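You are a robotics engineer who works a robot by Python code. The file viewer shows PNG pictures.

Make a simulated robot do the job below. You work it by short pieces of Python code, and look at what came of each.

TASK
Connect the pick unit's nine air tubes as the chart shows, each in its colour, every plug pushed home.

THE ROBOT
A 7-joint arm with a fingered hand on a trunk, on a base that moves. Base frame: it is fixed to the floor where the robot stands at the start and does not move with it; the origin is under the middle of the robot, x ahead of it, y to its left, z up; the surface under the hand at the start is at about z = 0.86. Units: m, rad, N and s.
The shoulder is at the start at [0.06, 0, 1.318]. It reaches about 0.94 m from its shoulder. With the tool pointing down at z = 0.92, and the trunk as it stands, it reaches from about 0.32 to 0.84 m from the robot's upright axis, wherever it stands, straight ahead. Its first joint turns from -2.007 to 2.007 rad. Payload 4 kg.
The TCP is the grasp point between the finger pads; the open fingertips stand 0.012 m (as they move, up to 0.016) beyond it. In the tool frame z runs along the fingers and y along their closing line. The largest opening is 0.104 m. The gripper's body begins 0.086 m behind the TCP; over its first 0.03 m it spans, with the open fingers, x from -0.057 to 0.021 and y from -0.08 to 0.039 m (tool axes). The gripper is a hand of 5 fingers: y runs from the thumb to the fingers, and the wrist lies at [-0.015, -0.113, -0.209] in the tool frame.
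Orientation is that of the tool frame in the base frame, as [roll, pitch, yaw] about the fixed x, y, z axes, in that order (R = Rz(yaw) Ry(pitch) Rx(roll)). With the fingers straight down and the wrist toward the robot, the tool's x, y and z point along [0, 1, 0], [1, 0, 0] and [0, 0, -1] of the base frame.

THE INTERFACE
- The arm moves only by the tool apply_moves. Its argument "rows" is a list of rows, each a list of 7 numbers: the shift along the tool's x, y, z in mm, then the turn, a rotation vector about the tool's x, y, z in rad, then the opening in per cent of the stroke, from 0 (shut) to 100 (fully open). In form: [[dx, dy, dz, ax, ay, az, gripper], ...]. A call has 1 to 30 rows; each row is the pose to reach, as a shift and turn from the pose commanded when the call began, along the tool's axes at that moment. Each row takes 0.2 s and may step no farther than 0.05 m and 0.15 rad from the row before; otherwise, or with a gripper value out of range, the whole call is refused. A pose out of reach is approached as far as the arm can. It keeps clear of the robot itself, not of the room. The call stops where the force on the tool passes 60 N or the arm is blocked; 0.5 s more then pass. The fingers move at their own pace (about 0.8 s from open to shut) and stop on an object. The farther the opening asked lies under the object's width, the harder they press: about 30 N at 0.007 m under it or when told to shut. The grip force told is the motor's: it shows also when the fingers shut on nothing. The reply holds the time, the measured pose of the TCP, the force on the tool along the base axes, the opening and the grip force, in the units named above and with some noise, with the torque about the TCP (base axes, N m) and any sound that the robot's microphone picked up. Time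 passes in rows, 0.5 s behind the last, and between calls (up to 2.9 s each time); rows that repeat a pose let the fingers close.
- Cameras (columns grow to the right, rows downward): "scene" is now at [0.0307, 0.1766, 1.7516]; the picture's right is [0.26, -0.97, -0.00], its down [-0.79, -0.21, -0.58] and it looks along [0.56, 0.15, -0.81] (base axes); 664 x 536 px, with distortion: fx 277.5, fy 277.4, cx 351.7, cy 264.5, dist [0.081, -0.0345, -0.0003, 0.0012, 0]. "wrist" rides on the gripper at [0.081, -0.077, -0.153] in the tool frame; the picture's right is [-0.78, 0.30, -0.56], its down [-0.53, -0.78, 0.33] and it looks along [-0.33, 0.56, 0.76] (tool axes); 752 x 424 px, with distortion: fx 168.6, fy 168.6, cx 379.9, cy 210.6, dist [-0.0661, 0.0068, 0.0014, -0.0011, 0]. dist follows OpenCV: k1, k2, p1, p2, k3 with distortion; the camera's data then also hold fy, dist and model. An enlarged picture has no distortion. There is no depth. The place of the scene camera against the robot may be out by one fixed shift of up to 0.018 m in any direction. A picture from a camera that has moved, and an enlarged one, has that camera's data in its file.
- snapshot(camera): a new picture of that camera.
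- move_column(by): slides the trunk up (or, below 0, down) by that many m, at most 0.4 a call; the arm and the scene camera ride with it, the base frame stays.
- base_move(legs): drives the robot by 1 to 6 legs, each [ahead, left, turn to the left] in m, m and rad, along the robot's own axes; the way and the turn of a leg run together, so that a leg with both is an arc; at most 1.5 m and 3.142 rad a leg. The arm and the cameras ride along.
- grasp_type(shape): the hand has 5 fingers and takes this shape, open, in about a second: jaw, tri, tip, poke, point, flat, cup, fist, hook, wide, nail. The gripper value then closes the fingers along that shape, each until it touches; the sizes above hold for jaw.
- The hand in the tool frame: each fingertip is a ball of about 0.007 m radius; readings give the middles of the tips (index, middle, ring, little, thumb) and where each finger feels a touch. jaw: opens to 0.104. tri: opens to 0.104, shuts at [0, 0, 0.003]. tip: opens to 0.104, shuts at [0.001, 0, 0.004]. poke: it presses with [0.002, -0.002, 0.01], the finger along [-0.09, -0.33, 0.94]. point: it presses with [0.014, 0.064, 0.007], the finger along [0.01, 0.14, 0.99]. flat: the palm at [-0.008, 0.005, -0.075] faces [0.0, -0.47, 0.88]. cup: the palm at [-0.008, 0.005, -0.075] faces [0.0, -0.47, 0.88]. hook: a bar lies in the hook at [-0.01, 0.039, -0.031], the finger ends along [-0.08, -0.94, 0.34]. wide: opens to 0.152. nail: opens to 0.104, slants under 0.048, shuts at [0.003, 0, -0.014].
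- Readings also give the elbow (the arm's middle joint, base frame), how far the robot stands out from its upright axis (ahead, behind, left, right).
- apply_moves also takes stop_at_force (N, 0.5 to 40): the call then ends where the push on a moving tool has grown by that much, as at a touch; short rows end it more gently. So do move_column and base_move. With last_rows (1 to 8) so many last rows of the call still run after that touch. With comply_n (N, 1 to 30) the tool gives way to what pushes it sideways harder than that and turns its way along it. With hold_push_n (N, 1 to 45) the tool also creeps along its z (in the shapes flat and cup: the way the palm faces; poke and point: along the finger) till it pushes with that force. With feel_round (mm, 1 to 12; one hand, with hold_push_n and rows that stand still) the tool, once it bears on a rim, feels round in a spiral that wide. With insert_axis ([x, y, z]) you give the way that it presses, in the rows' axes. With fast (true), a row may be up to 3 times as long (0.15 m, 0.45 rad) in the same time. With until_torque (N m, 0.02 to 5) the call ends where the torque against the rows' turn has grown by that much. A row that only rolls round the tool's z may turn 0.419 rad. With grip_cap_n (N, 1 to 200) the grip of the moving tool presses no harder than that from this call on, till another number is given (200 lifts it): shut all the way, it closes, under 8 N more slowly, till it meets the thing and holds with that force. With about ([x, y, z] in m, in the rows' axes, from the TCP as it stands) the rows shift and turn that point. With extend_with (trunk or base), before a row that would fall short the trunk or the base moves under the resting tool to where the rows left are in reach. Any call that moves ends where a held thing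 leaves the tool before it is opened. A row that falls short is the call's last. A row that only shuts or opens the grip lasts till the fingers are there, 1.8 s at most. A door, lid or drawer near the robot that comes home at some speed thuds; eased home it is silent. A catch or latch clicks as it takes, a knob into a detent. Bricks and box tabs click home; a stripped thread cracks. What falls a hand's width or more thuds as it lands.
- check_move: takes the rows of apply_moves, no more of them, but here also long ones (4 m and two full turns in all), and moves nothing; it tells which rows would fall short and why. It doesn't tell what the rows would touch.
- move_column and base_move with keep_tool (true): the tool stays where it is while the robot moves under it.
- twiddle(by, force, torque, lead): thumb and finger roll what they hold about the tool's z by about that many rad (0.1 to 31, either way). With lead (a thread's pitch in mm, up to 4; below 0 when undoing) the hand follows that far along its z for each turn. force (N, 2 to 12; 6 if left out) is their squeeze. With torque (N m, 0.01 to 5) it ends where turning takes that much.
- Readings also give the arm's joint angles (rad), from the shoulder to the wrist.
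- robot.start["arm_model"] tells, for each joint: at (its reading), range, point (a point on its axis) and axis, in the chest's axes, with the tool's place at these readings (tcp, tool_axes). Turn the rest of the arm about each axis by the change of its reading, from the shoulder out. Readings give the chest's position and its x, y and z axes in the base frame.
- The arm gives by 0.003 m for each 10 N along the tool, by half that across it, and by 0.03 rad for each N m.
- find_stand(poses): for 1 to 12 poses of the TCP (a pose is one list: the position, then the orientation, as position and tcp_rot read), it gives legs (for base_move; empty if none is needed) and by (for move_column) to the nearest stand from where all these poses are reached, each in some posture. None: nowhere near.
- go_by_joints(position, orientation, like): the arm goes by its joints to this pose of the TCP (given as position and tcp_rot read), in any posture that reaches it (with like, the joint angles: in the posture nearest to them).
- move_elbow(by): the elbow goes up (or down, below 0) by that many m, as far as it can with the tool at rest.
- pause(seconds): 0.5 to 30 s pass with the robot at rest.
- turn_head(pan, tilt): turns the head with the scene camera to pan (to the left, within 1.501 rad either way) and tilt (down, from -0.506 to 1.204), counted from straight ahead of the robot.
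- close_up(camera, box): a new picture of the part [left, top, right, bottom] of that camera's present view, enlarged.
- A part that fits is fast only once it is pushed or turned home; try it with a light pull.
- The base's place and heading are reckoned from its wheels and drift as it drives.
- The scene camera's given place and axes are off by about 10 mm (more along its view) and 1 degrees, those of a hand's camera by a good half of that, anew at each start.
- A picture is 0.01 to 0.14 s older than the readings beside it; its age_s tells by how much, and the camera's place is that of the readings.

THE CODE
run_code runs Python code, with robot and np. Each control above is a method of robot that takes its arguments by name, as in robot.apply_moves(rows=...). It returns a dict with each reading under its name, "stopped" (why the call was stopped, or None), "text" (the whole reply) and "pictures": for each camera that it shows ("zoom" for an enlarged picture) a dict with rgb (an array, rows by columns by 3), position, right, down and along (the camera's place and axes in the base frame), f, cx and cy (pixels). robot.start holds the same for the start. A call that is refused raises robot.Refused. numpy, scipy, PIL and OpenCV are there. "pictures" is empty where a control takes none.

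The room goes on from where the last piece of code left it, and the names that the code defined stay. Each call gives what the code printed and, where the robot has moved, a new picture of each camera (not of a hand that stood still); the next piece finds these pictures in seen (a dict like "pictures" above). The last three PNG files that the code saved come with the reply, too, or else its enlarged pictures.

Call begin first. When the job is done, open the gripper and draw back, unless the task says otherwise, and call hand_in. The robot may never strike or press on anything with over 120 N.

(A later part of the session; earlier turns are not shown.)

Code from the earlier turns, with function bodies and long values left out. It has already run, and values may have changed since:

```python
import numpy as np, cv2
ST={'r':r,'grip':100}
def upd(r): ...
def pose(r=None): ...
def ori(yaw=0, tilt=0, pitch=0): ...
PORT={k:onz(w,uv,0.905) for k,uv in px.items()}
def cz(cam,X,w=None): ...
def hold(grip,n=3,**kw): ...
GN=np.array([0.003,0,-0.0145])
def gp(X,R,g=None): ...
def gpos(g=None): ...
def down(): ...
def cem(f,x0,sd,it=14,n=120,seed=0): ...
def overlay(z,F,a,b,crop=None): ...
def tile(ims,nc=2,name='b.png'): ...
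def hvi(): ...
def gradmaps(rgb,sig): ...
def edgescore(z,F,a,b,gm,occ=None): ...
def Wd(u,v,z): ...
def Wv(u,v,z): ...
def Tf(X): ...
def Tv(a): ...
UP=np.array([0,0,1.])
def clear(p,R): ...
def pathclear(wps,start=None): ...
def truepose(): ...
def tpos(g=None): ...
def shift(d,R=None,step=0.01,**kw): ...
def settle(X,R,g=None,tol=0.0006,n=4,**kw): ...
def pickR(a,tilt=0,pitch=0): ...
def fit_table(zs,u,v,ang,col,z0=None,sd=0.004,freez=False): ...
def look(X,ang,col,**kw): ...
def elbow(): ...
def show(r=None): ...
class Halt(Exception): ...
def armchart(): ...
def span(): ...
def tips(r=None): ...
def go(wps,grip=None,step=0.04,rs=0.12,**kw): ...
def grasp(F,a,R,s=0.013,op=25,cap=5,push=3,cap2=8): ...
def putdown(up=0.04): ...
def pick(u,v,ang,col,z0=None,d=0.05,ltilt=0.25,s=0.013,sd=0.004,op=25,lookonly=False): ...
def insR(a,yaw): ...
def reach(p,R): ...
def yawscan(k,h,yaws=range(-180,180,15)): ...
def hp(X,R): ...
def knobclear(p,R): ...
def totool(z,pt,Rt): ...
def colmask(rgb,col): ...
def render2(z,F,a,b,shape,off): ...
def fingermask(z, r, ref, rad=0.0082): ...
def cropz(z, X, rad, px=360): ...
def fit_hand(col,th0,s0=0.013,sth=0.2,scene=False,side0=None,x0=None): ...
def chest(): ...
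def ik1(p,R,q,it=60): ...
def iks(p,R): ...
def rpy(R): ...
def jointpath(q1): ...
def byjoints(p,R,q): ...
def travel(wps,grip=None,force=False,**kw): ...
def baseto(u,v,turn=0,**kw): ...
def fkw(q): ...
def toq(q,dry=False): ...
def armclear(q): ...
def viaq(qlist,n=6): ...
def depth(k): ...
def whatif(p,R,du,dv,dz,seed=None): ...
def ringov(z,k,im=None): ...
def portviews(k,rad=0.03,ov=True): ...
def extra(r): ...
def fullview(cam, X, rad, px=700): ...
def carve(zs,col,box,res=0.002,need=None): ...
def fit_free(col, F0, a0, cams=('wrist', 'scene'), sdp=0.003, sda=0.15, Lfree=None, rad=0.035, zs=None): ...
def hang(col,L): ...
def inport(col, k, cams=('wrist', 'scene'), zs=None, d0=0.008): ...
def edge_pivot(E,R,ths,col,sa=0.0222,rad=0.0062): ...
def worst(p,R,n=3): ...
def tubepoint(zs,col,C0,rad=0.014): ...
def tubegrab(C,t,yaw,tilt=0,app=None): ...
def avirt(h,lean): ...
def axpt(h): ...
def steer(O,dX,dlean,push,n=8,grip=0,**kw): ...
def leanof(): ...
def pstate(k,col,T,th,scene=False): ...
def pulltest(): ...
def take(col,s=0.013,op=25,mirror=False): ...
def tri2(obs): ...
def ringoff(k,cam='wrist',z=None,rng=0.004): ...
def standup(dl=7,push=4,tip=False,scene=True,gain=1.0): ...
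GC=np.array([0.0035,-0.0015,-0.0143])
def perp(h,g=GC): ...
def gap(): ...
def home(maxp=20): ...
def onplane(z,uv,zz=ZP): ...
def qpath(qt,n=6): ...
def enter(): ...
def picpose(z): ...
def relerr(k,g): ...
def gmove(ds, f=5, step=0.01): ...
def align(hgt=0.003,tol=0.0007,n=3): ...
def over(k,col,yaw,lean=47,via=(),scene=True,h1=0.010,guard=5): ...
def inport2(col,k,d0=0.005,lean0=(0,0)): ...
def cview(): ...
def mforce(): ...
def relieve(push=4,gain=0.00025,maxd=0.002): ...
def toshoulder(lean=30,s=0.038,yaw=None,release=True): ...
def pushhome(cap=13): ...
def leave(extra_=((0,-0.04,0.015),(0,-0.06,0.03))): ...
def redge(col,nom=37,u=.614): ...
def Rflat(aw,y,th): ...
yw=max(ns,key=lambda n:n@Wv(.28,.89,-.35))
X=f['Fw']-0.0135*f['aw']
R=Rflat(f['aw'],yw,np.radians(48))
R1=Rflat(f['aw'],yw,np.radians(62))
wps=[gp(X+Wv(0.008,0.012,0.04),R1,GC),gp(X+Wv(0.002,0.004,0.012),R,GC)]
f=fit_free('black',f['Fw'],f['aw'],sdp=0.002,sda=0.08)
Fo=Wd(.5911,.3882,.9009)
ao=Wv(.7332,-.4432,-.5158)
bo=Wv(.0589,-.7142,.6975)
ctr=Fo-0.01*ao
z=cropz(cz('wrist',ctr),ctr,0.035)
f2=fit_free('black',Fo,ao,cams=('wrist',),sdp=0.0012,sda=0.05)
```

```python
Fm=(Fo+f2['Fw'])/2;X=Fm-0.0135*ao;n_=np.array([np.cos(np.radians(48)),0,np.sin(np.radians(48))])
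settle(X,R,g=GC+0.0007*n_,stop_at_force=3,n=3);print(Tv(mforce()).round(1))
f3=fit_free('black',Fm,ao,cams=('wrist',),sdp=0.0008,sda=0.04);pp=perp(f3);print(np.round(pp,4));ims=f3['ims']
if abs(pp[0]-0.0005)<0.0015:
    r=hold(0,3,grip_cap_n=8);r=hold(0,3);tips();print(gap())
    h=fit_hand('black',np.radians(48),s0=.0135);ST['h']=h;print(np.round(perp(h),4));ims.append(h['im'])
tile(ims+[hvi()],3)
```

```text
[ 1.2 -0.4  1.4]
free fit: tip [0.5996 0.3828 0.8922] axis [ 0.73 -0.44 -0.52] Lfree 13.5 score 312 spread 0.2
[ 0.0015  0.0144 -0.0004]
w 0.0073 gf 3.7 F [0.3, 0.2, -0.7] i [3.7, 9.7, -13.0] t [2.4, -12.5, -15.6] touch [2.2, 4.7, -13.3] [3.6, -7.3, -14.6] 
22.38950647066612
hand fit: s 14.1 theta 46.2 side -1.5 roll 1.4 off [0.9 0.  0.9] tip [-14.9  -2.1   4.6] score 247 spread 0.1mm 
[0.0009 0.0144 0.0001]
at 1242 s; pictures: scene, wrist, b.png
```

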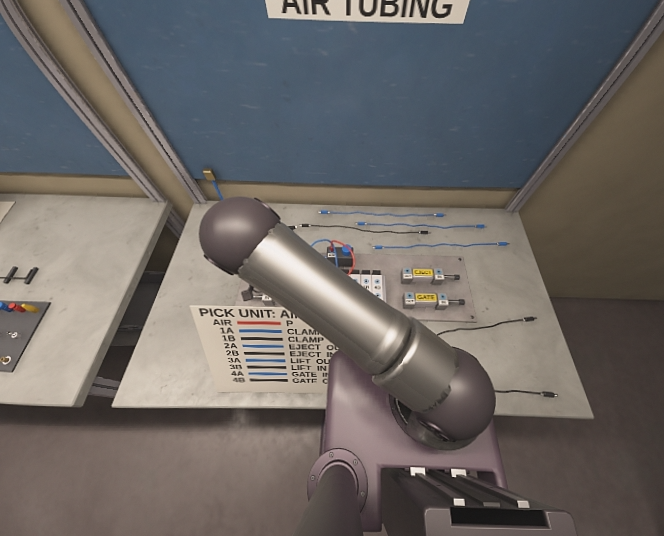

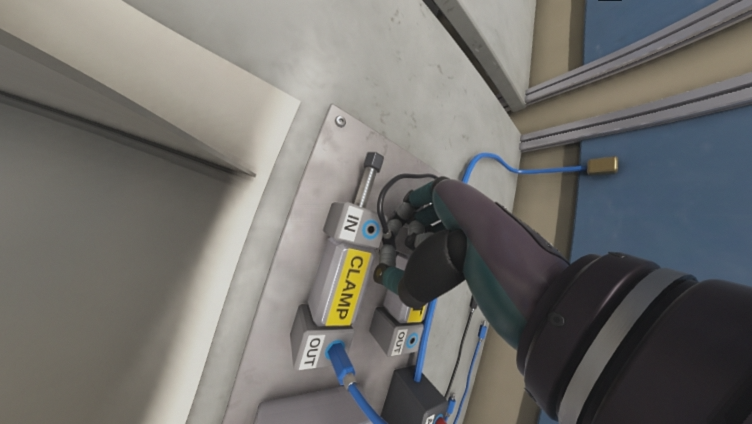

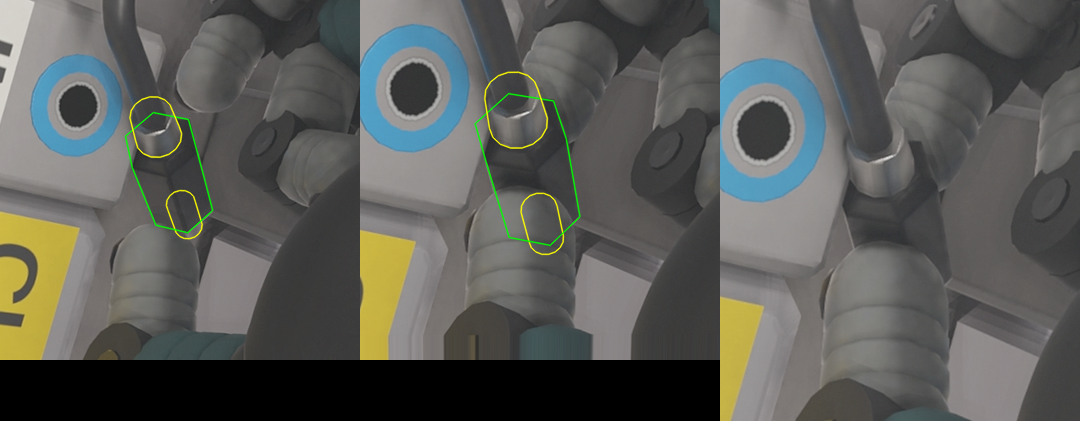

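```python
r=hold(0,3,grip_cap_n=12);tips()
G=gpos(GC);R1=Rflat(ao,yw,np.radians(62))
travel([gp(G+Wv(0.003,0.002,0.012),R,GC),gp(G+Wv(0.008,0.008,0.04),R1,GC)],step=0.008,stop_at_force=4);tips()
ST['off']=Wv(-0.0004,-0.001,-0.0008)
over('CI','black',92,lean=44,via=[(Wd(.575,.402,.94),None)],h1=0.012,guard=4)
print(np.round(perp(ST['h']),4));tips()
```

```text
w 0.0078 gf 5.5 F [0.2, 0.4, -0.1] i [3.7, 10.1, -14.5] t [2.2, -13.5, -14.9] touch [2.6, 5.4, -11.8] [3.5, -7.8, -15.7] 
w 0.0077 gf 5.2 F [-0.1, 0.5, 0.0] i [3.7, 10.1, -14.5] t [1.8, -12.5, -15.2] touch [3.2, 5.7, -13.3] [3.2, -6.3, -14.7] 
hand fit: s 14.6 theta 46.0 side -0.3 roll 1.6 off [ 1.5 -0.1  1.6] tip [-14.9  -1.4   5.2] score 718 spread 0.2mm [0.6 0.6]
ring CI wrist off mm 1.2 -3.2 score 13.2
hand fit: s 14.7 theta 45.2 side 0.4 roll 2.4 off [ 1.7 -0.   1.7] tip [-14.5  -1.    5.7] score 723 spread 0.8mm [1.1 0.3]
ring CI wrist off mm 1.1 -2.2 score 13.9
tip-ring [ 0.1 -1.9  3.7]
G [0.5564 0.3997 0.9447] F [0.0, -0.5, 0.1] elbow [0.536 0.183 1.358] arm-chart 0.152 q [-0.557, 1.4, 0.003, 1.121, -2.114, -1.203, 1.669] 
{'chart': 0.136, 'wall': 0.206, 'table': 0.067, 'unit': 0.014, 'plugs': 0.044}
[0.0015 0.0149 0.0003]
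w 0.0077 gf 4.9 F [0.0, -0.5, 0.1] i [3.7, 10.1, -14.5] t [1.8, -12.5, -15.2] touch [4.0, 5.2, -12.6] [4.2, -7.3, -15.5]
at 1250 s; pictures: scene, wrist, b.png
```

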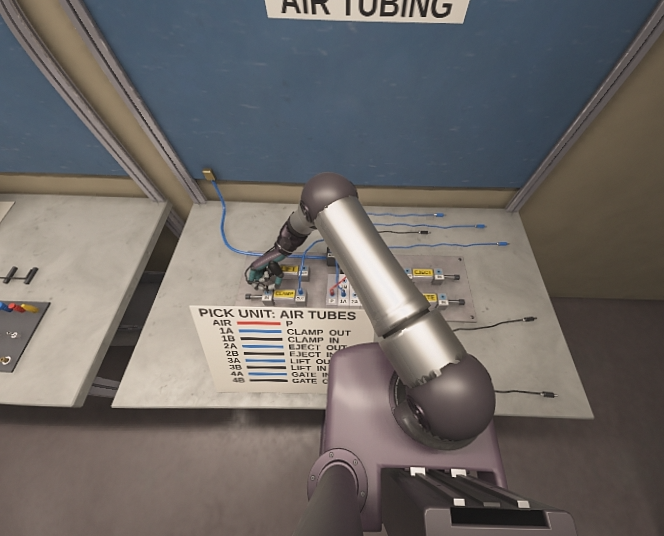

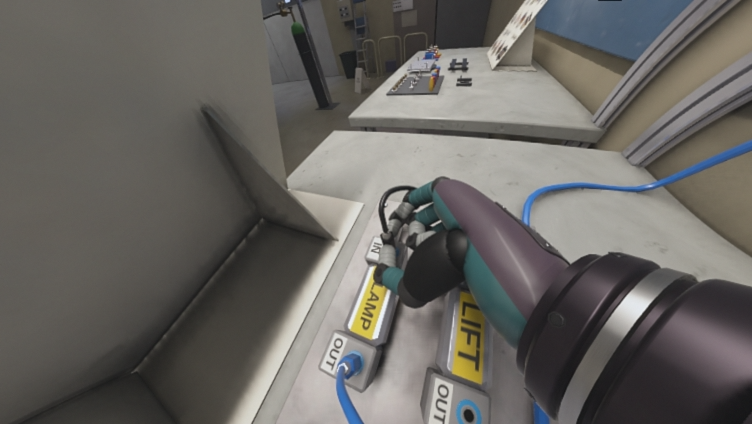

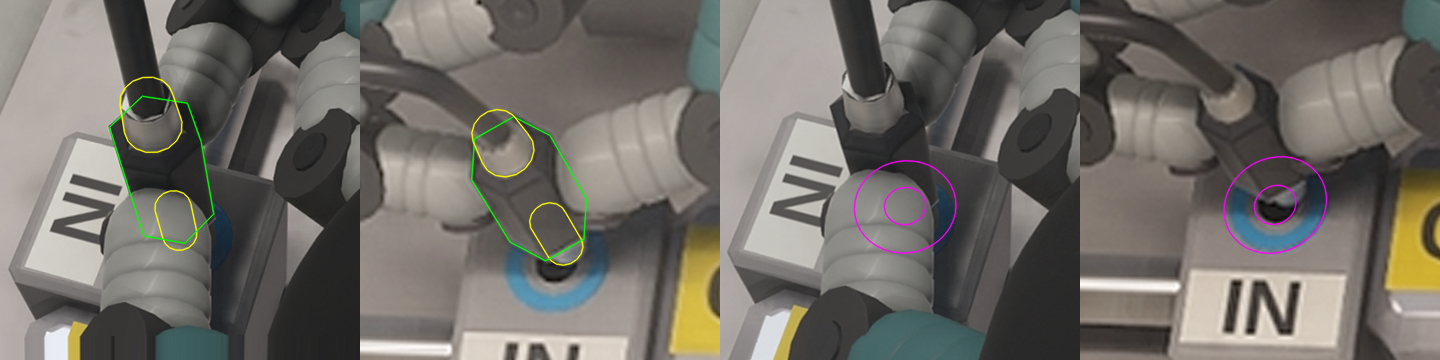

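```python
def scenefit(col,Fw,aw,bw):
    # shift of the held plug across the scene camera's line of sight
    ctr=Fw-0.01*aw;z=cropz(cz('scene',ctr),ctr,0.033);pt,Rt=truepose();occ=fingermask(totool(z,pt,Rt),ST['r'],Rt.T@(ctr-pt))
    w=colmask(z['rgb'],col)*(1-occ);gm=gradmaps(z['rgb'],1.6);d=ctr-z['position'];d/=np.linalg.norm(d);e1=np.cross(d,UP);e1/=np.linalg.norm(e1);e2=np.cross(d,e1)
    def sc(x):
        g=(Fw+x[0]*e1+x[1]*e2,aw,bw);return edgescore(z,*g,gm,occ)+0.04*(render2(z,*g,w.shape,np.zeros(2))*w).sum()/255-8*((np.array(x)/0.004)**2).sum()
    x,s=cem(sc,np.zeros(2),[0.0012]*2,it=8,n=50);return x[0]*e1+x[1]*e2,d,s
def relerr(k,g=None):
    h=ST['h'];X=PORT[k];z0=cz('wrist',X);pt,Rt=picpose(z0);assert np.linalg.norm(pt-pose()[0])<0.007
    z=cropz(z0,X,0.02);off,scr=ringoff(k,z=z);tip=pt+Rt@h['tip'];dw=X-z['position'];dw/=np.linalg.norm(dw)
    A=np.eye(3)/0.002**2;b=A@(tip-X-ST['off'])
    if scr>17:
        W=(np.eye(3)-np.outer(dw,dw))/0.0006**2;A=A+W;b=b+W@(tip-X-off);ST['off']=0.5*ST['off']+0.5*off;ST['T']=PORT[k]+ST['off']
    os_,ss=ringoff(k,'scene')
    if ss>17:
        sh,ds,s=scenefit(ST['col'],pt+Rt@h['F'],Rt@h['a'],Rt@h['b'])
        if s>120:
            W=(np.eye(3)-np.outer(ds,ds))/0.0008**2;A=A+W;b=b+W@(tip+sh-X-os_)
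        print('  scene',(Tv(tip+sh-X-os_)*1000).round(1),round(s),' wrist',(Tv(tip-X-off)*1000).round(1))
    e=np.linalg.solve(A,b);ST['T']=tip-e
    return e,max(scr,ss)
e=align()
tile(portviews('CI',ov=False),4)
```

```text
ring CI wrist off mm 1.1 -2.1 score 13.8
ring CI scene off mm 0.1 -0.5 score 39.3
  scene [ 0.8 -2.2  3.2] 319  wrist [ 0.  -2.   3.7]
tip-ring [ 0.5 -2.2  3.8]
ring CI wrist off mm 1.0 -1.4 score 9.3
ring CI scene off mm 0.1 -0.5 score 35.8
  scene [ 0.6 -0.3  2.1] 316  wrist [ 0.2 -0.3  2.6]
tip-ring [ 0.3 -0.3  2.7]
at 1251 s; pictures: scene, wrist, b.png
```

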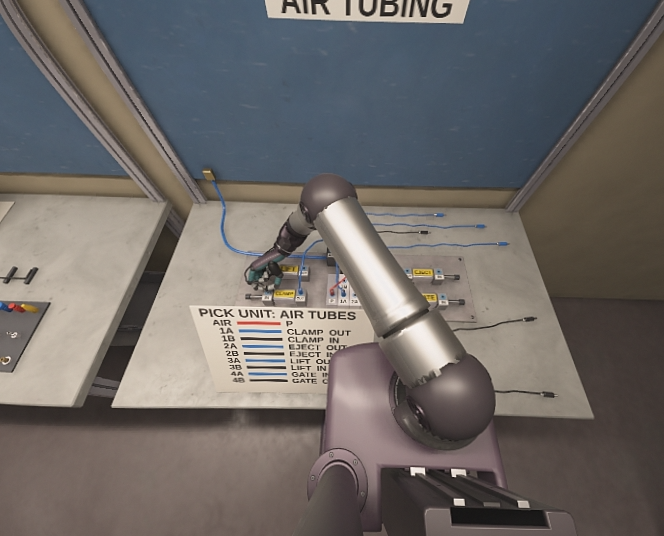

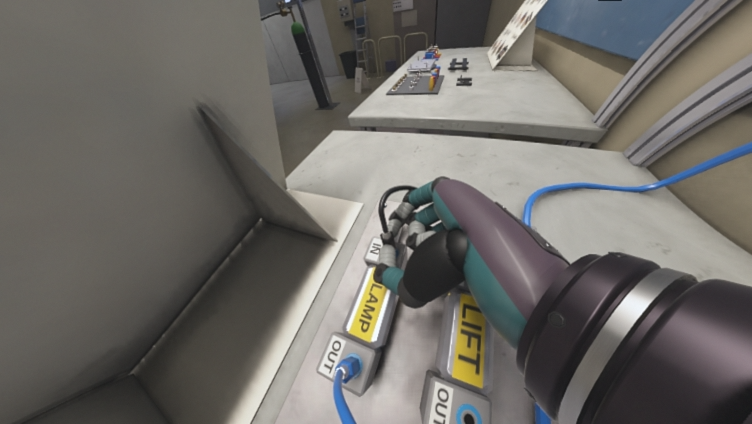

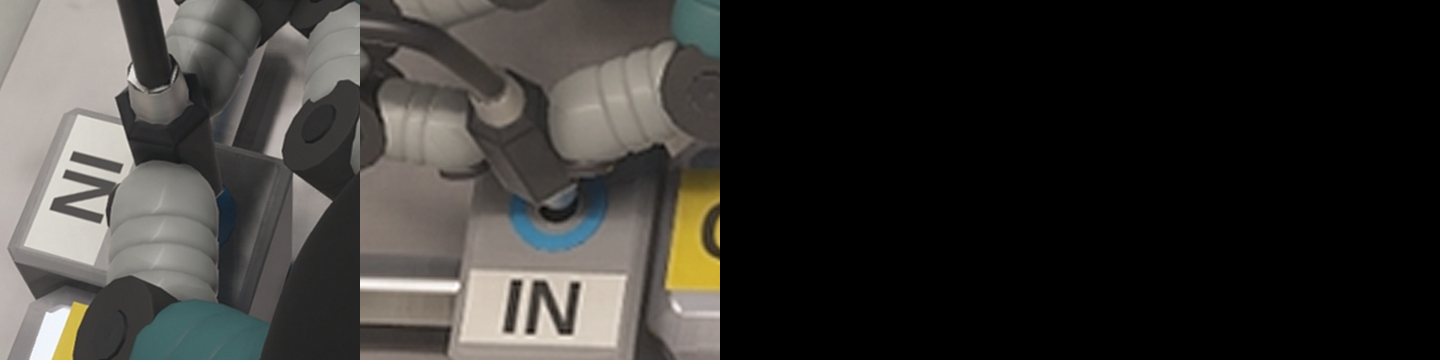

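```python
k='CI';z0=gpos()[2]-e[2]
r=shift(np.array([0,0,-0.005-e[2]]),step=0.001,stop_at_force=3.5);print((r['stopped'] or '')[:20],(gpos()[2]-z0)*1000,Tv(r['force']).round(1))
def seat(target=0.0058,pushes=(4,6,8,9)):
    k,col=ST['k'],ST['col']
    for push in pushes:
        r=hold(0,3,hold_push_n=push,insert_axis=down());d=Tv(tpos(ST['h']['tip'])-ST['T'])*1000;print(push,'tip-T',d.round(1),'F',Tv(mforce()).round(1),'gap %.1f gf %.1f'%(gap(),r['grip_force']))
        if gap()<19 or (d[2]<-target*1000 and push>=6): break
    h=pstate(k,col,ST['T'],np.radians(leanof()),scene=True);print(np.round(perp(h),4));return h
h=seat()
tile(h['ims']+portviews('CI',ov=False),4)
```

```text
stopped in row 8: th -3.176006695241651 [0.4 1.6 0.5]
4 tip-T [-0.3  0.1 -3.4] F [-0.2  1.4  2.8] gap 23.8 gf 12.1
6 tip-T [-0.6  0.3 -3.6] F [0.8 0.6 3.9] gap 23.8 gf 12.0
8 tip-T [ 0.7  0.1 -7.2] F [0.3 0.2 4.5] gap 23.8 gf 11.4
hand fit: s 13.5 theta 43.4 side 1.2 roll 8.8 off [0.7 0.1 0.7] tip [-12.6  -1.1   4.9] score 758 spread 1.0mm [ 1.5 -0.2]
 lean 44.0 plug axis [-0.012  0.025 -1.   ] incl 1.6 tip-T [-0.2 -0.1 -5.3] O-T [ 0.1 -0.7 20.3] F [-0.1  2.2  5.7] unit 0.007
[ 0.0015  0.013  -0.0001]
at 1257 s; pictures: scene, wrist, b.png
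```

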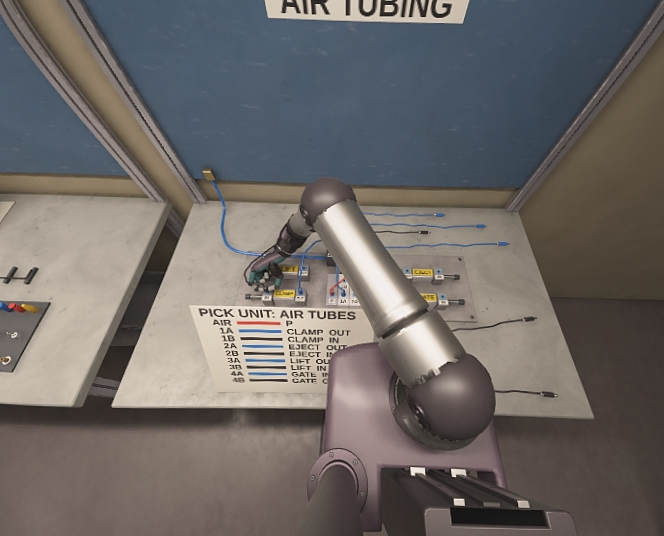

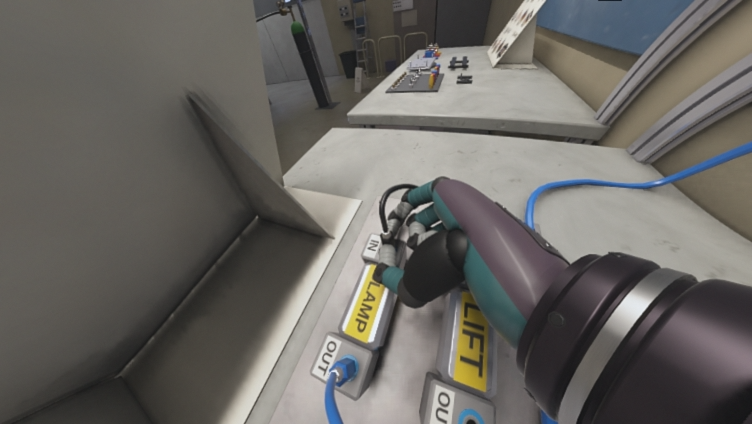

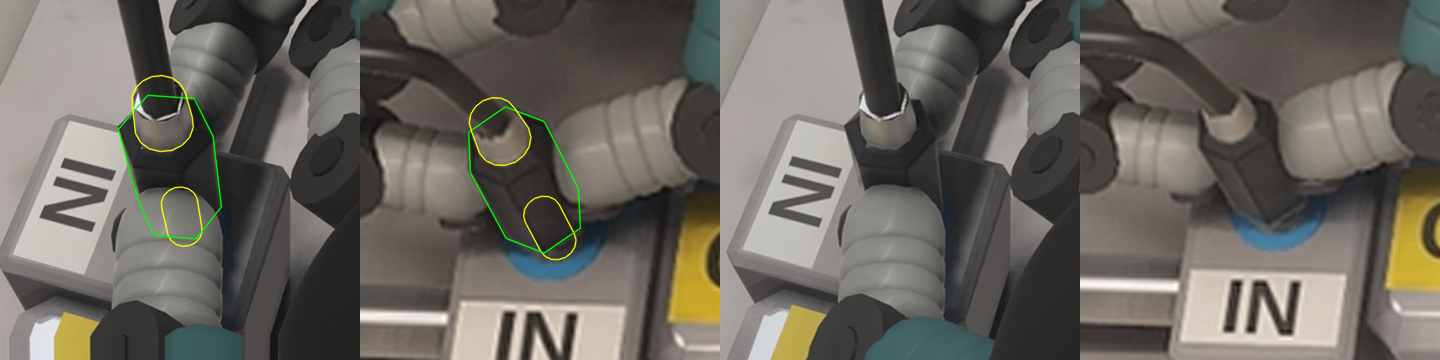

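```python
r=steer(axpt(h),np.zeros(3),np.radians(5),7,n=4);r=hold(0,3,grip_cap_n=17)
h=pstate('CI','black',ST['T'],np.radians(39),scene=True);print(np.round(perp(h),4));tips()
def home(maxp=20):
    k,col=ST['k'],ST['col'];g0=gap()
    for push,n in ((10,3),(13,3),(16,3),(18,3),(maxp,3)):
        r=hold(0,n,hold_push_n=push,insert_axis=down());e=extra(r);d=Tv(tpos(ST['h']['tip'])-ST['T'])*1000;print(push,r['stopped'],e,'gap %.1f'%gap(),d.round(1),Tv(r['force']).round(1),clear(*pose())['unit'])
        if any('snap' in s for s in e): return True
        if gap()<g0-2.5 or np.linalg.norm(r['force'][:2])>6 or d[2]<-14.5: return False
    return False
ok=home() if perp(h)[0]>-0.001 else None;print(ok);tips()
f=inport('black','CI',d0=0.01)
tile(h['ims']+f['ims'],4)
```

```text
hand fit: s 12.2 theta 39.4 side -1.4 roll 1.5 off [ 0.5 -0.1  0.4] tip [-11.1  -2.4   4.8] score 731 spread 0.5mm [0.5 0.6]
 lean 38.9 plug axis [ 0.009 -0.02  -1.   ] incl 1.3 tip-T [-1.7  0.1 -4.7] O-T [-1.9  0.6 19.5] F [-0.7  2.   4. ] unit 0.01
[ 0.0008  0.0121 -0.0003]
w 0.0064 gf 16.9 F [-1.6, 1.4, 4.0] i [3.8, 9.4, -13.1] t [3.7, -12.8, -15.3] touch [0.5, 5.0, -8.9] [1.0, -7.7, -10.3] 
10 None [] gap 23.6 [-1.4  0.3 -5.1] [-0.6  1.1  9.9] 0.009
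13 None [] gap 23.6 [ 0.3 -2.2 -5.9] [-1.3  1.7 11.2] 0.008
16 None [] gap 22.0 [  0.5  -1.1 -11. ] [-0.4  0.8  7.2] 0.005
18 None [] gap 22.4 [ -0.6  -0.3 -15.1] [-2.1 -0.  12.8] 0.001
False
w 0.0063 gf 17.0 F [-1.8, -1.1, 12.8] i [4.0, 9.0, -14.0] t [3.5, -13.4, -14.3] touch [-0.7, 4.0, -9.0] [2.8, -7.9, -8.4] ('OTHERS', [None, None, [-0.0499, 0.0086, -0.0456]])
CI depth 9.9 mm, top leans u -2.6 v -2.3 deg, roll 6, off [0.1 0.1] score 557
at 1263 s; pictures: scene, wrist, b.png
```

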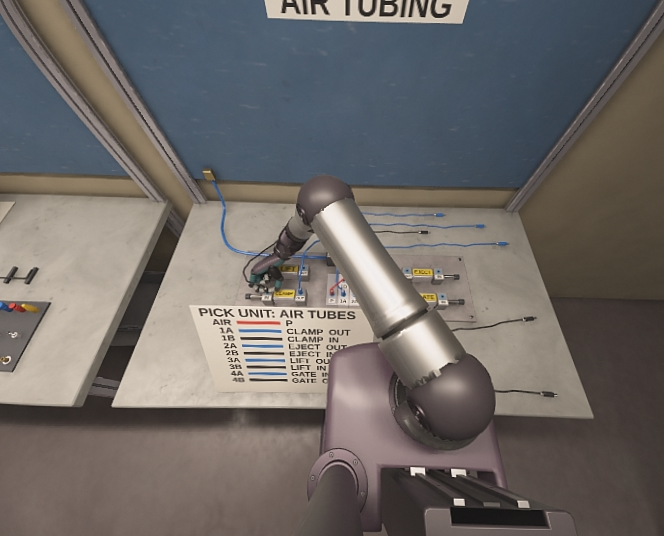

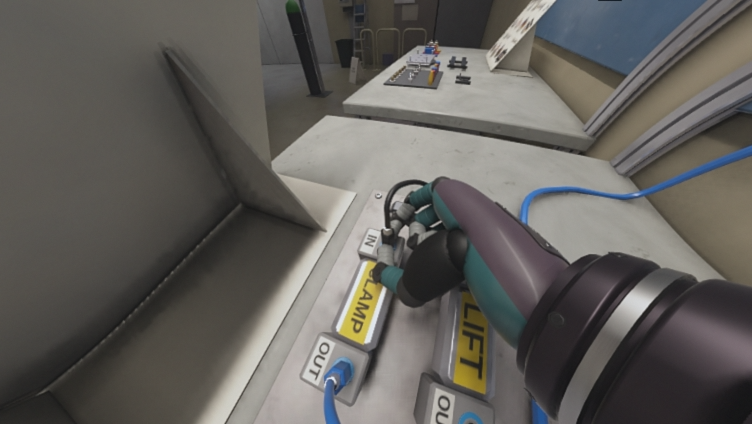

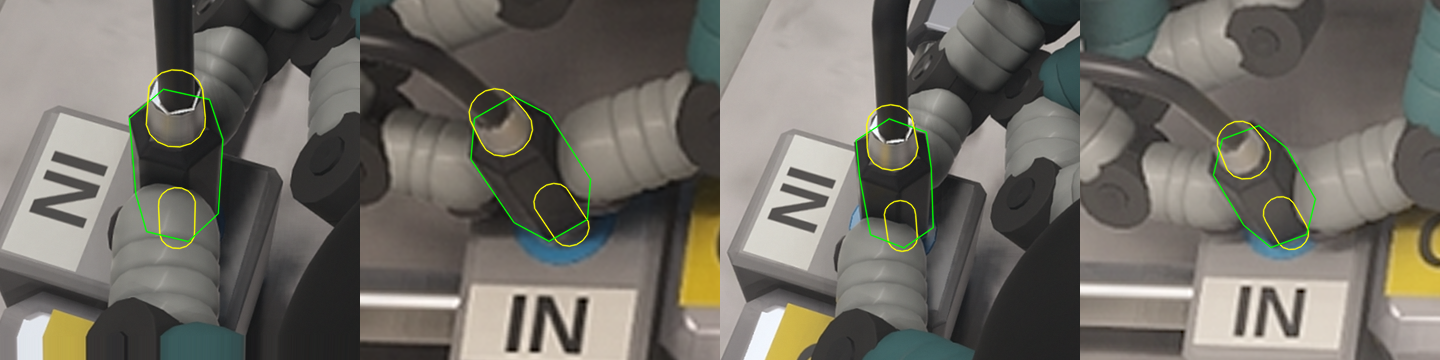

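```python
import inspect
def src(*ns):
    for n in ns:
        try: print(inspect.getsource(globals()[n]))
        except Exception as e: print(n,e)
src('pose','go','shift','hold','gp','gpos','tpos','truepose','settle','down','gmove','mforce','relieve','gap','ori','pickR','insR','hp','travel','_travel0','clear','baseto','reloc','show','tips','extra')
print('GN',GN,'GC',GC)
```

```text
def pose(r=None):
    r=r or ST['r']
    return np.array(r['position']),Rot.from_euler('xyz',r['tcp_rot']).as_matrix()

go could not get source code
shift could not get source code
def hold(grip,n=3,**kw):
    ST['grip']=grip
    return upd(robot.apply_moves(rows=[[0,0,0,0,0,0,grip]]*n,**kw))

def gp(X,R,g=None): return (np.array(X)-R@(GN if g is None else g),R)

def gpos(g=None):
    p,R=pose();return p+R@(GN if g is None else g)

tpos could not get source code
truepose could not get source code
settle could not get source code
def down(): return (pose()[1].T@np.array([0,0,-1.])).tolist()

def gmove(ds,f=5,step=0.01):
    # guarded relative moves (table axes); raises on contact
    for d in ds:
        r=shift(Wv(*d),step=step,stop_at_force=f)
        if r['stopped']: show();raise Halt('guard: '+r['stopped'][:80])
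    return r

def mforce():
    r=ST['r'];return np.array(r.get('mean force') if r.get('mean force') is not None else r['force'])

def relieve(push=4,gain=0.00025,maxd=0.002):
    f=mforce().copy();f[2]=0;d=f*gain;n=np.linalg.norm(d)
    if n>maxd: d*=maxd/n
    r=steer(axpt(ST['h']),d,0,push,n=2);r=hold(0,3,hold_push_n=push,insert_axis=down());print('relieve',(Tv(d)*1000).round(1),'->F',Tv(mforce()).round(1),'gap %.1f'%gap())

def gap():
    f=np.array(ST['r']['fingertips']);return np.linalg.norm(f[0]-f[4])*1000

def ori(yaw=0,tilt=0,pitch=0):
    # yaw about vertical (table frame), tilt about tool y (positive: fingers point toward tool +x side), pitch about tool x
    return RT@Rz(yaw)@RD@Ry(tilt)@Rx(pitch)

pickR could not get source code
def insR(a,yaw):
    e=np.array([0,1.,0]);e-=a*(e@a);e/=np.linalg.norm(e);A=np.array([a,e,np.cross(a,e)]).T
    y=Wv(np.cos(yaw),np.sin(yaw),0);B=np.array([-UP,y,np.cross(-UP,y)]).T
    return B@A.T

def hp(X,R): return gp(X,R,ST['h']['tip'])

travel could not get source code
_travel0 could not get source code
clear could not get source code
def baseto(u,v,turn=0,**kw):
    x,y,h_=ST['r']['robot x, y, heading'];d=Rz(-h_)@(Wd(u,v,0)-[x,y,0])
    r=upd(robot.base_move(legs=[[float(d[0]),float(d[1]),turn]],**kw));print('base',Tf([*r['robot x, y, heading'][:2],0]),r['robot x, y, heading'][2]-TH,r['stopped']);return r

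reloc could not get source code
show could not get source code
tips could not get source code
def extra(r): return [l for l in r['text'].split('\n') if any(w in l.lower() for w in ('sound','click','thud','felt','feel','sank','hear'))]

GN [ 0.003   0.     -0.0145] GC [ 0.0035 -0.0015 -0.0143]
at 1263 s; pictures: none, as the robot has not moved
```

```python
shift(np.array([0,0,0.0015]),step=0.002);print(Tv(mforce()).round(1))
f=toshoulder()
show()
```

```text
[-2.  -1.6  9.6]
CI depth 11.8 mm, top leans u -3.1 v -0.0 deg, roll -2, off [ 0.4 -0.5] score 662
{'chart': 0.091, 'wall': 0.245, 'table': 0.087, 'unit': 0.03, 'plugs': 0.048}
CI depth 9.4 mm, top leans u -2.5 v -1.2 deg, roll -5, off [-0.2 -0.6] score 517
perp,s,y [-0.0015  0.0374 -0.0014]
CI depth 9.5 mm, top leans u -2.3 v -1.5 deg, roll -8, off [-0.4 -0.5] score 575
perp,s,y [ 0.0001  0.0381 -0.0003]
G [0.5532 0.4027 0.9543] F [-0.4, -0.2, -0.3] elbow [0.515 0.188 1.411] arm-chart 0.148 q [-0.607, 1.239, -0.009, 1.339, -2.046, -0.956, 1.468]
at 1271 s; pictures: scene, wrist, b.png
```

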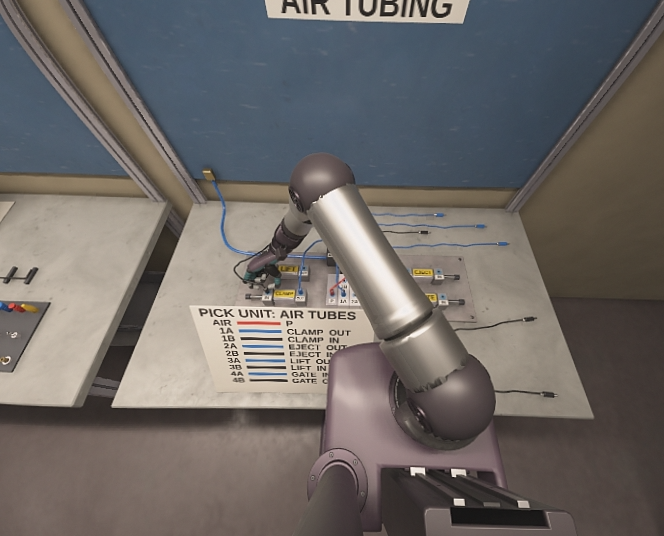

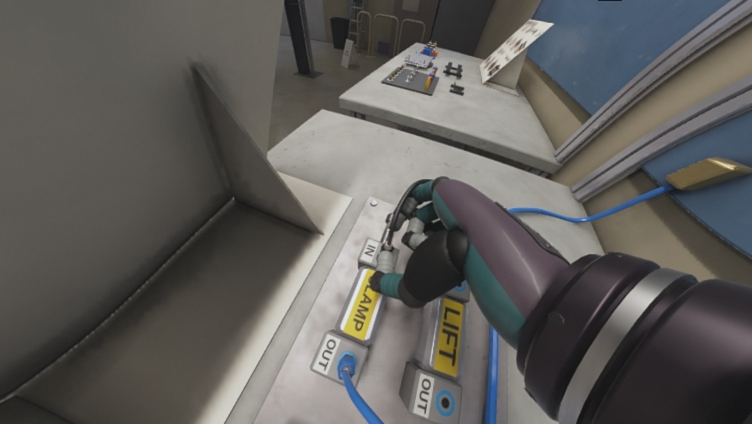

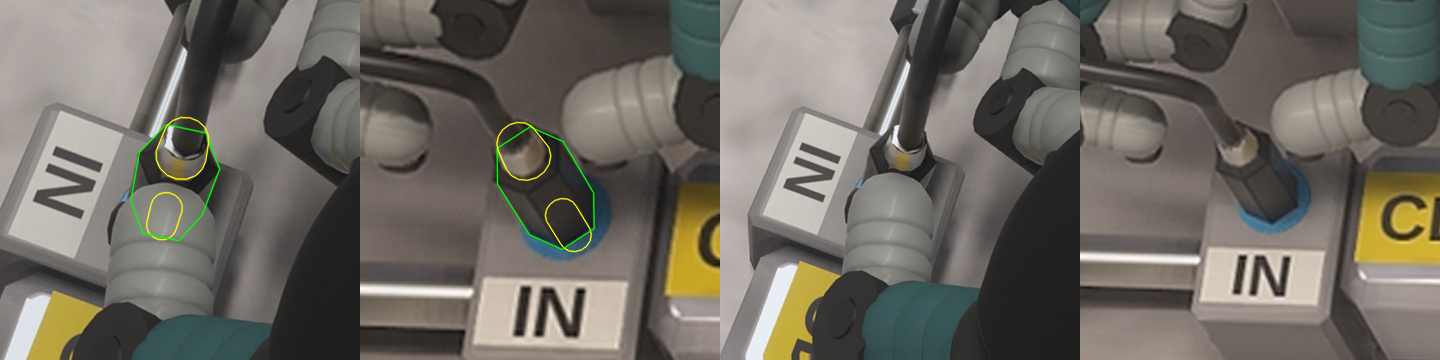

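```python
ok=pushhome();print(ok);show()
```

```text
w 0.0 gf 13.2 F [-1.1, -1.1, 3.9] i [5.3, 3.8, -12.7] t [3.0, -9.3, -15.2] touch None None 
gap 13.53329228236795
4 None [] gap 14.7 [-2.5 -0.7 41. ] [-1.3 -0.5  4.1]
8 None [] gap 13.9 [-2.3 -2.  40.9] [-0.4 -1.4  6.3]
12 None [] gap 14.4 [-3.  -0.3 38.9] [-2.3 -0.9 10.5]
15 None [] gap 11.3 [-2.3  0.7 36.8] [-2.1 -1.3 12.4]
18 None [] gap 11.6 [-0.9  1.1 35.2] [-2.7 -1.4 15.8]
19 None [] gap 11.2 [-1.4 -0.  35.7] [-1.7 -1.8 17.7]
20 None [] gap 12.3 [-1.3  0.3 35.5] [-2.8 -1.7 19.7]
w 0.0019 gf 13.1 F [-1.5, -2.9, 19.7] i [4.4, 2.4, -15.5] t [2.7, -9.5, -18.2] touch None None 
False
G [0.5522 0.4041 0.9494] F [-1.5, -2.9, 19.7] elbow [0.514 0.19  1.408] arm-chart 0.145 q [-0.609, 1.257, -0.009, 1.323, -2.04, -0.955, 1.463]
at 1280 s; pictures: scene, wrist, b.png
```

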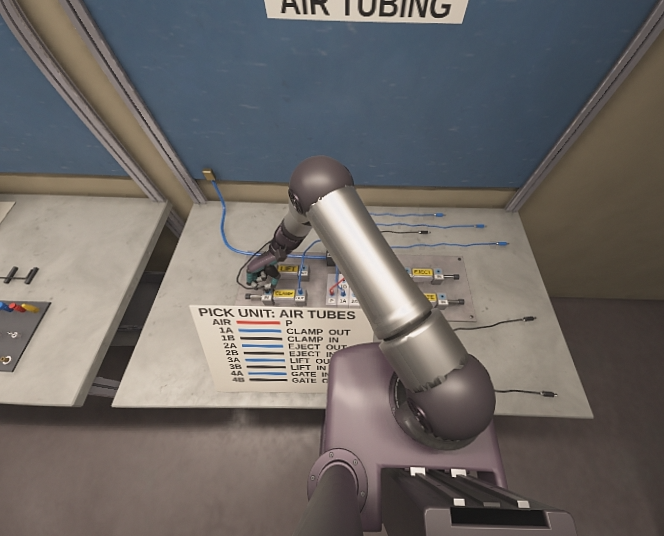

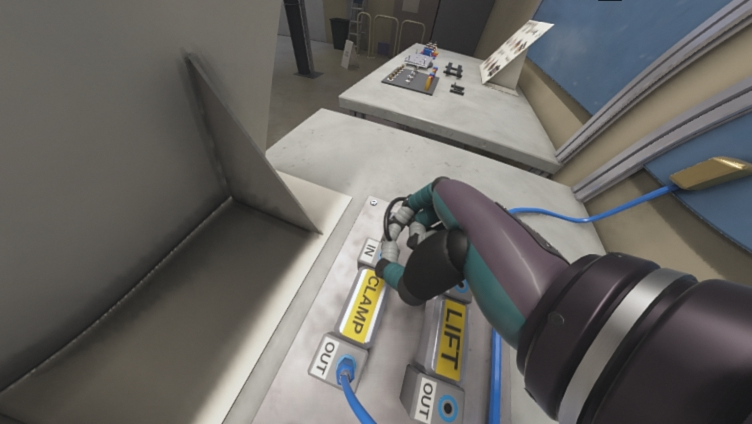

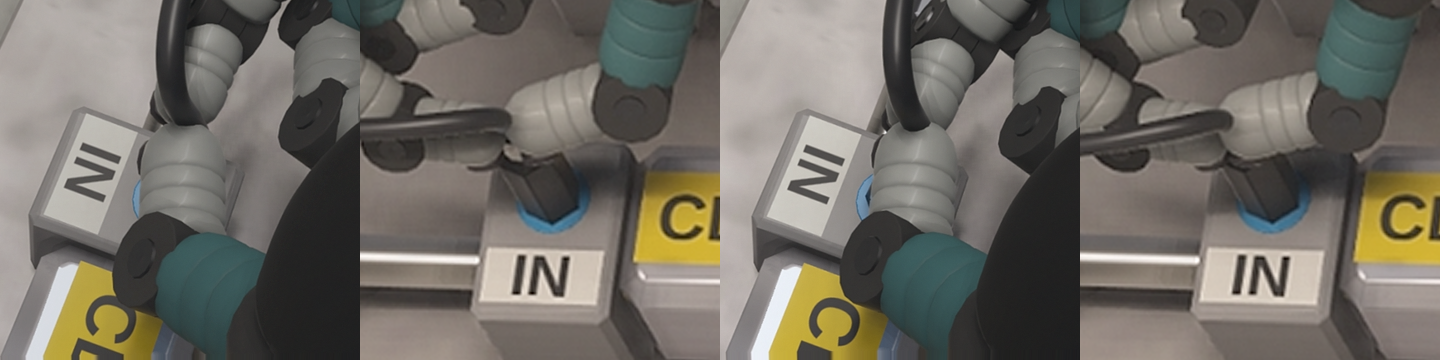

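```python
shift(Wv(0,0,0.005),step=0.002);hold(22,3)
gmove([(0.020,0,0.004)],f=4)
f=inport('black','CI',d0=0.010);f2=inport('blue','CO',d0=0.010)
def gam(im,t=0.45):
    m=im.mean();return (255*(im/255.)**min(1,np.log(t)/np.log(m/255))).astype(np.uint8)
ims=[gam(cropz(cz(c,PORT[k]+[0,0,0.008]),PORT[k]+[0,0,0.008],0.02)['rgb']) for k in ('CI','CO') for c in ('wrist','scene')]
tile(f['ims']+f2['ims']+ims,4);show()
```

```text
CI depth 11.5 mm, top leans u 1.4 v 1.0 deg, roll -4, off [ 0.  -0.8] score 842
CO depth 10.6 mm, top leans u 2.2 v -1.2 deg, roll -3, off [ 0.1 -0.8] score 717
G [0.5729 0.4017 0.9499] F [-1.0, -0.3, -0.2] elbow [0.519 0.19  1.4  ] arm-chart 0.157 q [-0.6, 1.274, -0.031, 1.264, -2.058, -0.998, 1.492]
at 1285 s; pictures: scene, wrist, b.png
```

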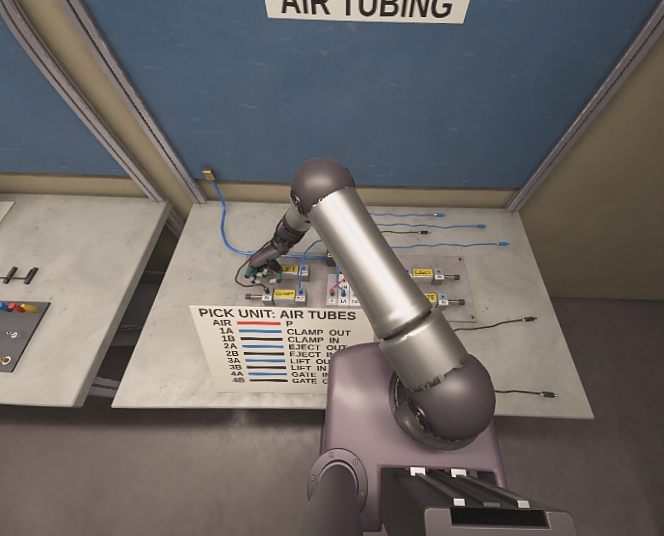

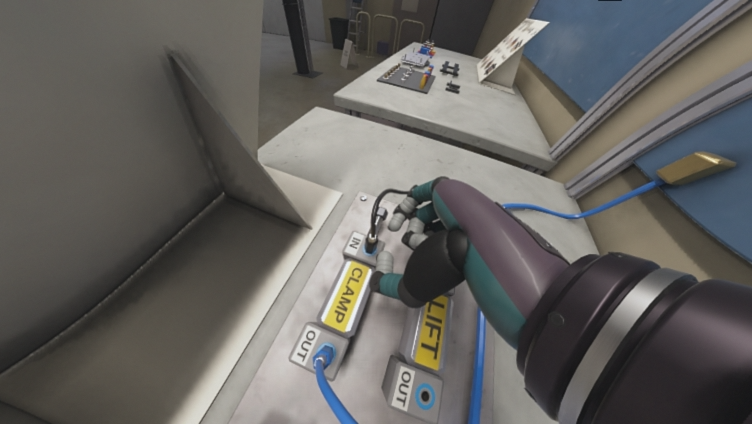

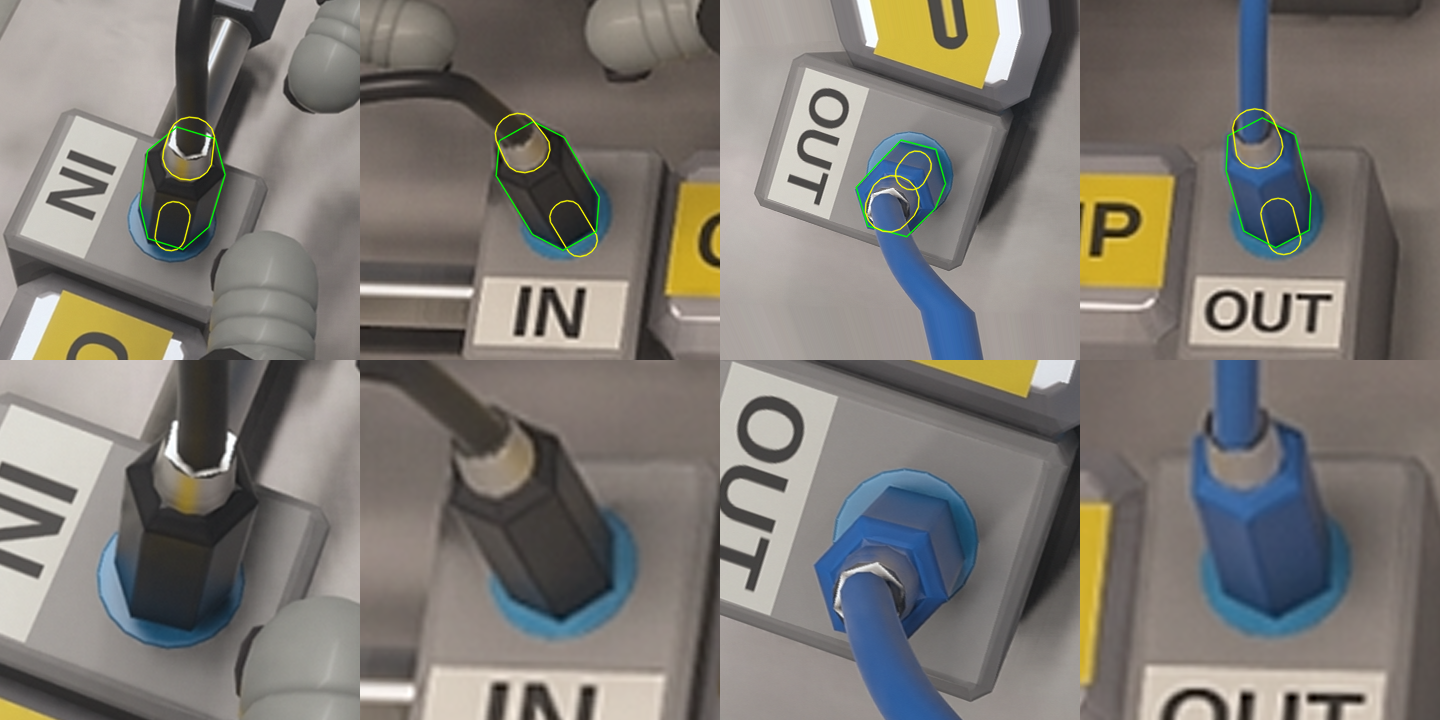

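```python
import dis
print([k for k in ST.keys()])
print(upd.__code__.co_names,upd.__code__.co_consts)
print(ST['r'].keys());print(ST['r']['text'])
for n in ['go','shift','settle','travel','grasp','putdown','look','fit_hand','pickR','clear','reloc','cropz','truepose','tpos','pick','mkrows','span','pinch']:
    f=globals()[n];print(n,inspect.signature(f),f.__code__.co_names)
```

```text
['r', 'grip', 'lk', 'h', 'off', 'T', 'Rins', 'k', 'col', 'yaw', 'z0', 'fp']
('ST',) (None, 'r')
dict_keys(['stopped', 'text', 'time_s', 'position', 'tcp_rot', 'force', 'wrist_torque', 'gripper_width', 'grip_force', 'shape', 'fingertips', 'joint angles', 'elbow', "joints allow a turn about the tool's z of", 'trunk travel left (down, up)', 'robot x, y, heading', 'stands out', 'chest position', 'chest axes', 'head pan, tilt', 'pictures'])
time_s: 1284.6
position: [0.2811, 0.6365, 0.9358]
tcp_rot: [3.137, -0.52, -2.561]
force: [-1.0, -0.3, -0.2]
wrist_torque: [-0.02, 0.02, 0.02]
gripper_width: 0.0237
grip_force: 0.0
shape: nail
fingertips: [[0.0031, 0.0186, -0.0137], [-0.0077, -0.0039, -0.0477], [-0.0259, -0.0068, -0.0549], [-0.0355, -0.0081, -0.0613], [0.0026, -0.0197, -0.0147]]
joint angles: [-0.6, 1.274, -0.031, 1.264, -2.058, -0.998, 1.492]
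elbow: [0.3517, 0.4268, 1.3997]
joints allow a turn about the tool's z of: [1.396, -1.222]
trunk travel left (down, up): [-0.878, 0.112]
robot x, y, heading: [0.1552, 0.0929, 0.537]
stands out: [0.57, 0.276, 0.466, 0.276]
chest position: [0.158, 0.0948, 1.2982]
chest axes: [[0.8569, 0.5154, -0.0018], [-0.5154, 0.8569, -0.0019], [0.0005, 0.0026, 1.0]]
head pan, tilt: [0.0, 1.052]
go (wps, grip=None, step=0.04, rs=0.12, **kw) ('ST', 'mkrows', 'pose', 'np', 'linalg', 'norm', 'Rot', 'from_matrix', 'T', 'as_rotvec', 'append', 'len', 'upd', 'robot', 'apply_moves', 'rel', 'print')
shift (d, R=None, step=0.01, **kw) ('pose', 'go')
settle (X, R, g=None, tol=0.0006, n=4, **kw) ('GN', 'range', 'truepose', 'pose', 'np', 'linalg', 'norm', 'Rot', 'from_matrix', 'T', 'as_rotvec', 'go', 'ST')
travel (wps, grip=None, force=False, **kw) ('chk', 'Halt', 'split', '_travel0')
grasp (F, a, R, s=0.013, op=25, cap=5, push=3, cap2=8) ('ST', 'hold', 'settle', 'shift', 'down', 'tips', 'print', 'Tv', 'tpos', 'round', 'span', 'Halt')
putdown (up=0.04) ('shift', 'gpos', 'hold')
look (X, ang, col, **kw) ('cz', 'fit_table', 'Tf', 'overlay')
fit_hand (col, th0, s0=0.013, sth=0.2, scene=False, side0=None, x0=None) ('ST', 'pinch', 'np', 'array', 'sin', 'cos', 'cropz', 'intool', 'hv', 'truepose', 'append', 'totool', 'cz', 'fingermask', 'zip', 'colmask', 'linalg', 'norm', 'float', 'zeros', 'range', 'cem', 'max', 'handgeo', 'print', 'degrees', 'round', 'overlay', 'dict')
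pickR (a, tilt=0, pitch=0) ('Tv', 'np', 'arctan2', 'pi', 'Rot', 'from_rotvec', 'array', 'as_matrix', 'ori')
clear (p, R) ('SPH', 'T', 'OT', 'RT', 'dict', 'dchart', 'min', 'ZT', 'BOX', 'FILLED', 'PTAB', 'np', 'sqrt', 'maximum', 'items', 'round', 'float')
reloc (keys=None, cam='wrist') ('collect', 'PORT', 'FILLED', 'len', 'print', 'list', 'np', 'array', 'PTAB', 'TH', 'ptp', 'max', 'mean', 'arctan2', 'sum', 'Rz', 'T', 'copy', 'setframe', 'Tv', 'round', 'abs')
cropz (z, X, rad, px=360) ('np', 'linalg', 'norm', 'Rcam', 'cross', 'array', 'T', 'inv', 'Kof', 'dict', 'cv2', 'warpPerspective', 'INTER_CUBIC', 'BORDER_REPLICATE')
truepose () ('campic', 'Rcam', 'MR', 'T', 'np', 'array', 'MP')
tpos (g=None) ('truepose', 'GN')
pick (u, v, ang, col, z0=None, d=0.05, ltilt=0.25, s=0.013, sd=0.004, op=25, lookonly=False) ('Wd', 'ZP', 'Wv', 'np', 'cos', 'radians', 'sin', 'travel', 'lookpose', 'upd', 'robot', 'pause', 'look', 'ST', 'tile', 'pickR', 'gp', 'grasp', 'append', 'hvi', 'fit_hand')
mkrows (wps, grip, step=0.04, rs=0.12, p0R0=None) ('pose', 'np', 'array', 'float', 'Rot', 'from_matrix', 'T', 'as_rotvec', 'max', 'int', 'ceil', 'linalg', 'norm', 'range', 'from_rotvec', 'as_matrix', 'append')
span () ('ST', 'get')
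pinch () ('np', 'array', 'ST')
at 1285 s; pictures: none, as the robot has not moved
```

```python
SND=[]
def upd(r):
    ST['r']=r
    std=('time_s','position','tcp_rot','force','wrist_torque','gripper_width','grip_force','shape','fingertips','joint angles','elbow','joints allow','trunk travel','robot x','stands out','chest','head pan','mean force','touch')
    for l in r.get('text','').split('\n'):
        if any(w in l.lower() for w in ('sound','click','thud','snap','crack')):
            SND.append((r.get('time_s'),l));print('  !!',r.get('time_s'),l)
    return r
def pull(k,col,yaw,lean=30,s=0.019,F=7):
    f=inport(col,k,d0=0.011);R=ori(np.radians(yaw),np.radians(lean));X=f['Fw']-s*f['aw'];print(clear(*gp(X,R,GC)))
    r=go([gp(X,R,GC)],grip=22,step=0.006,stop_at_force=4);print(r['stopped'])
    settle(X,R,g=GC,stop_at_force=3,n=2)
    hold(0,4,grip_cap_n=15);r=hold(0,3);print('gap',gap(),Tv(mforce()).round(1));z0=gpos()[2]
    r=shift(np.array([0,0,0.004]),step=0.0005,stop_at_force=F);r=hold(0,2);print('pulled %.1f mm'%((gpos()[2]-z0)*1000),Tv(mforce()).round(1),'gap',gap())
    ims=portviews(k,ov=False);return ims
ims=pull('CI','black',92);tile(ims,4)
```

```text
CI depth 11.5 mm, top leans u 1.4 v 1.0 deg, roll -5, off [ 0.  -0.7] score 843
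{'chart': 0.093, 'wall': 0.243, 'table': 0.068, 'unit': 0.011, 'plugs': 0.047}
None
gap 23.29420528801101 [-1.9 -1.8  3.6]
pulled 0.4 mm [ 0.   0.  -3.3] gap 23.29420528801101
at 1293 s; pictures: scene, wrist, b.png
```

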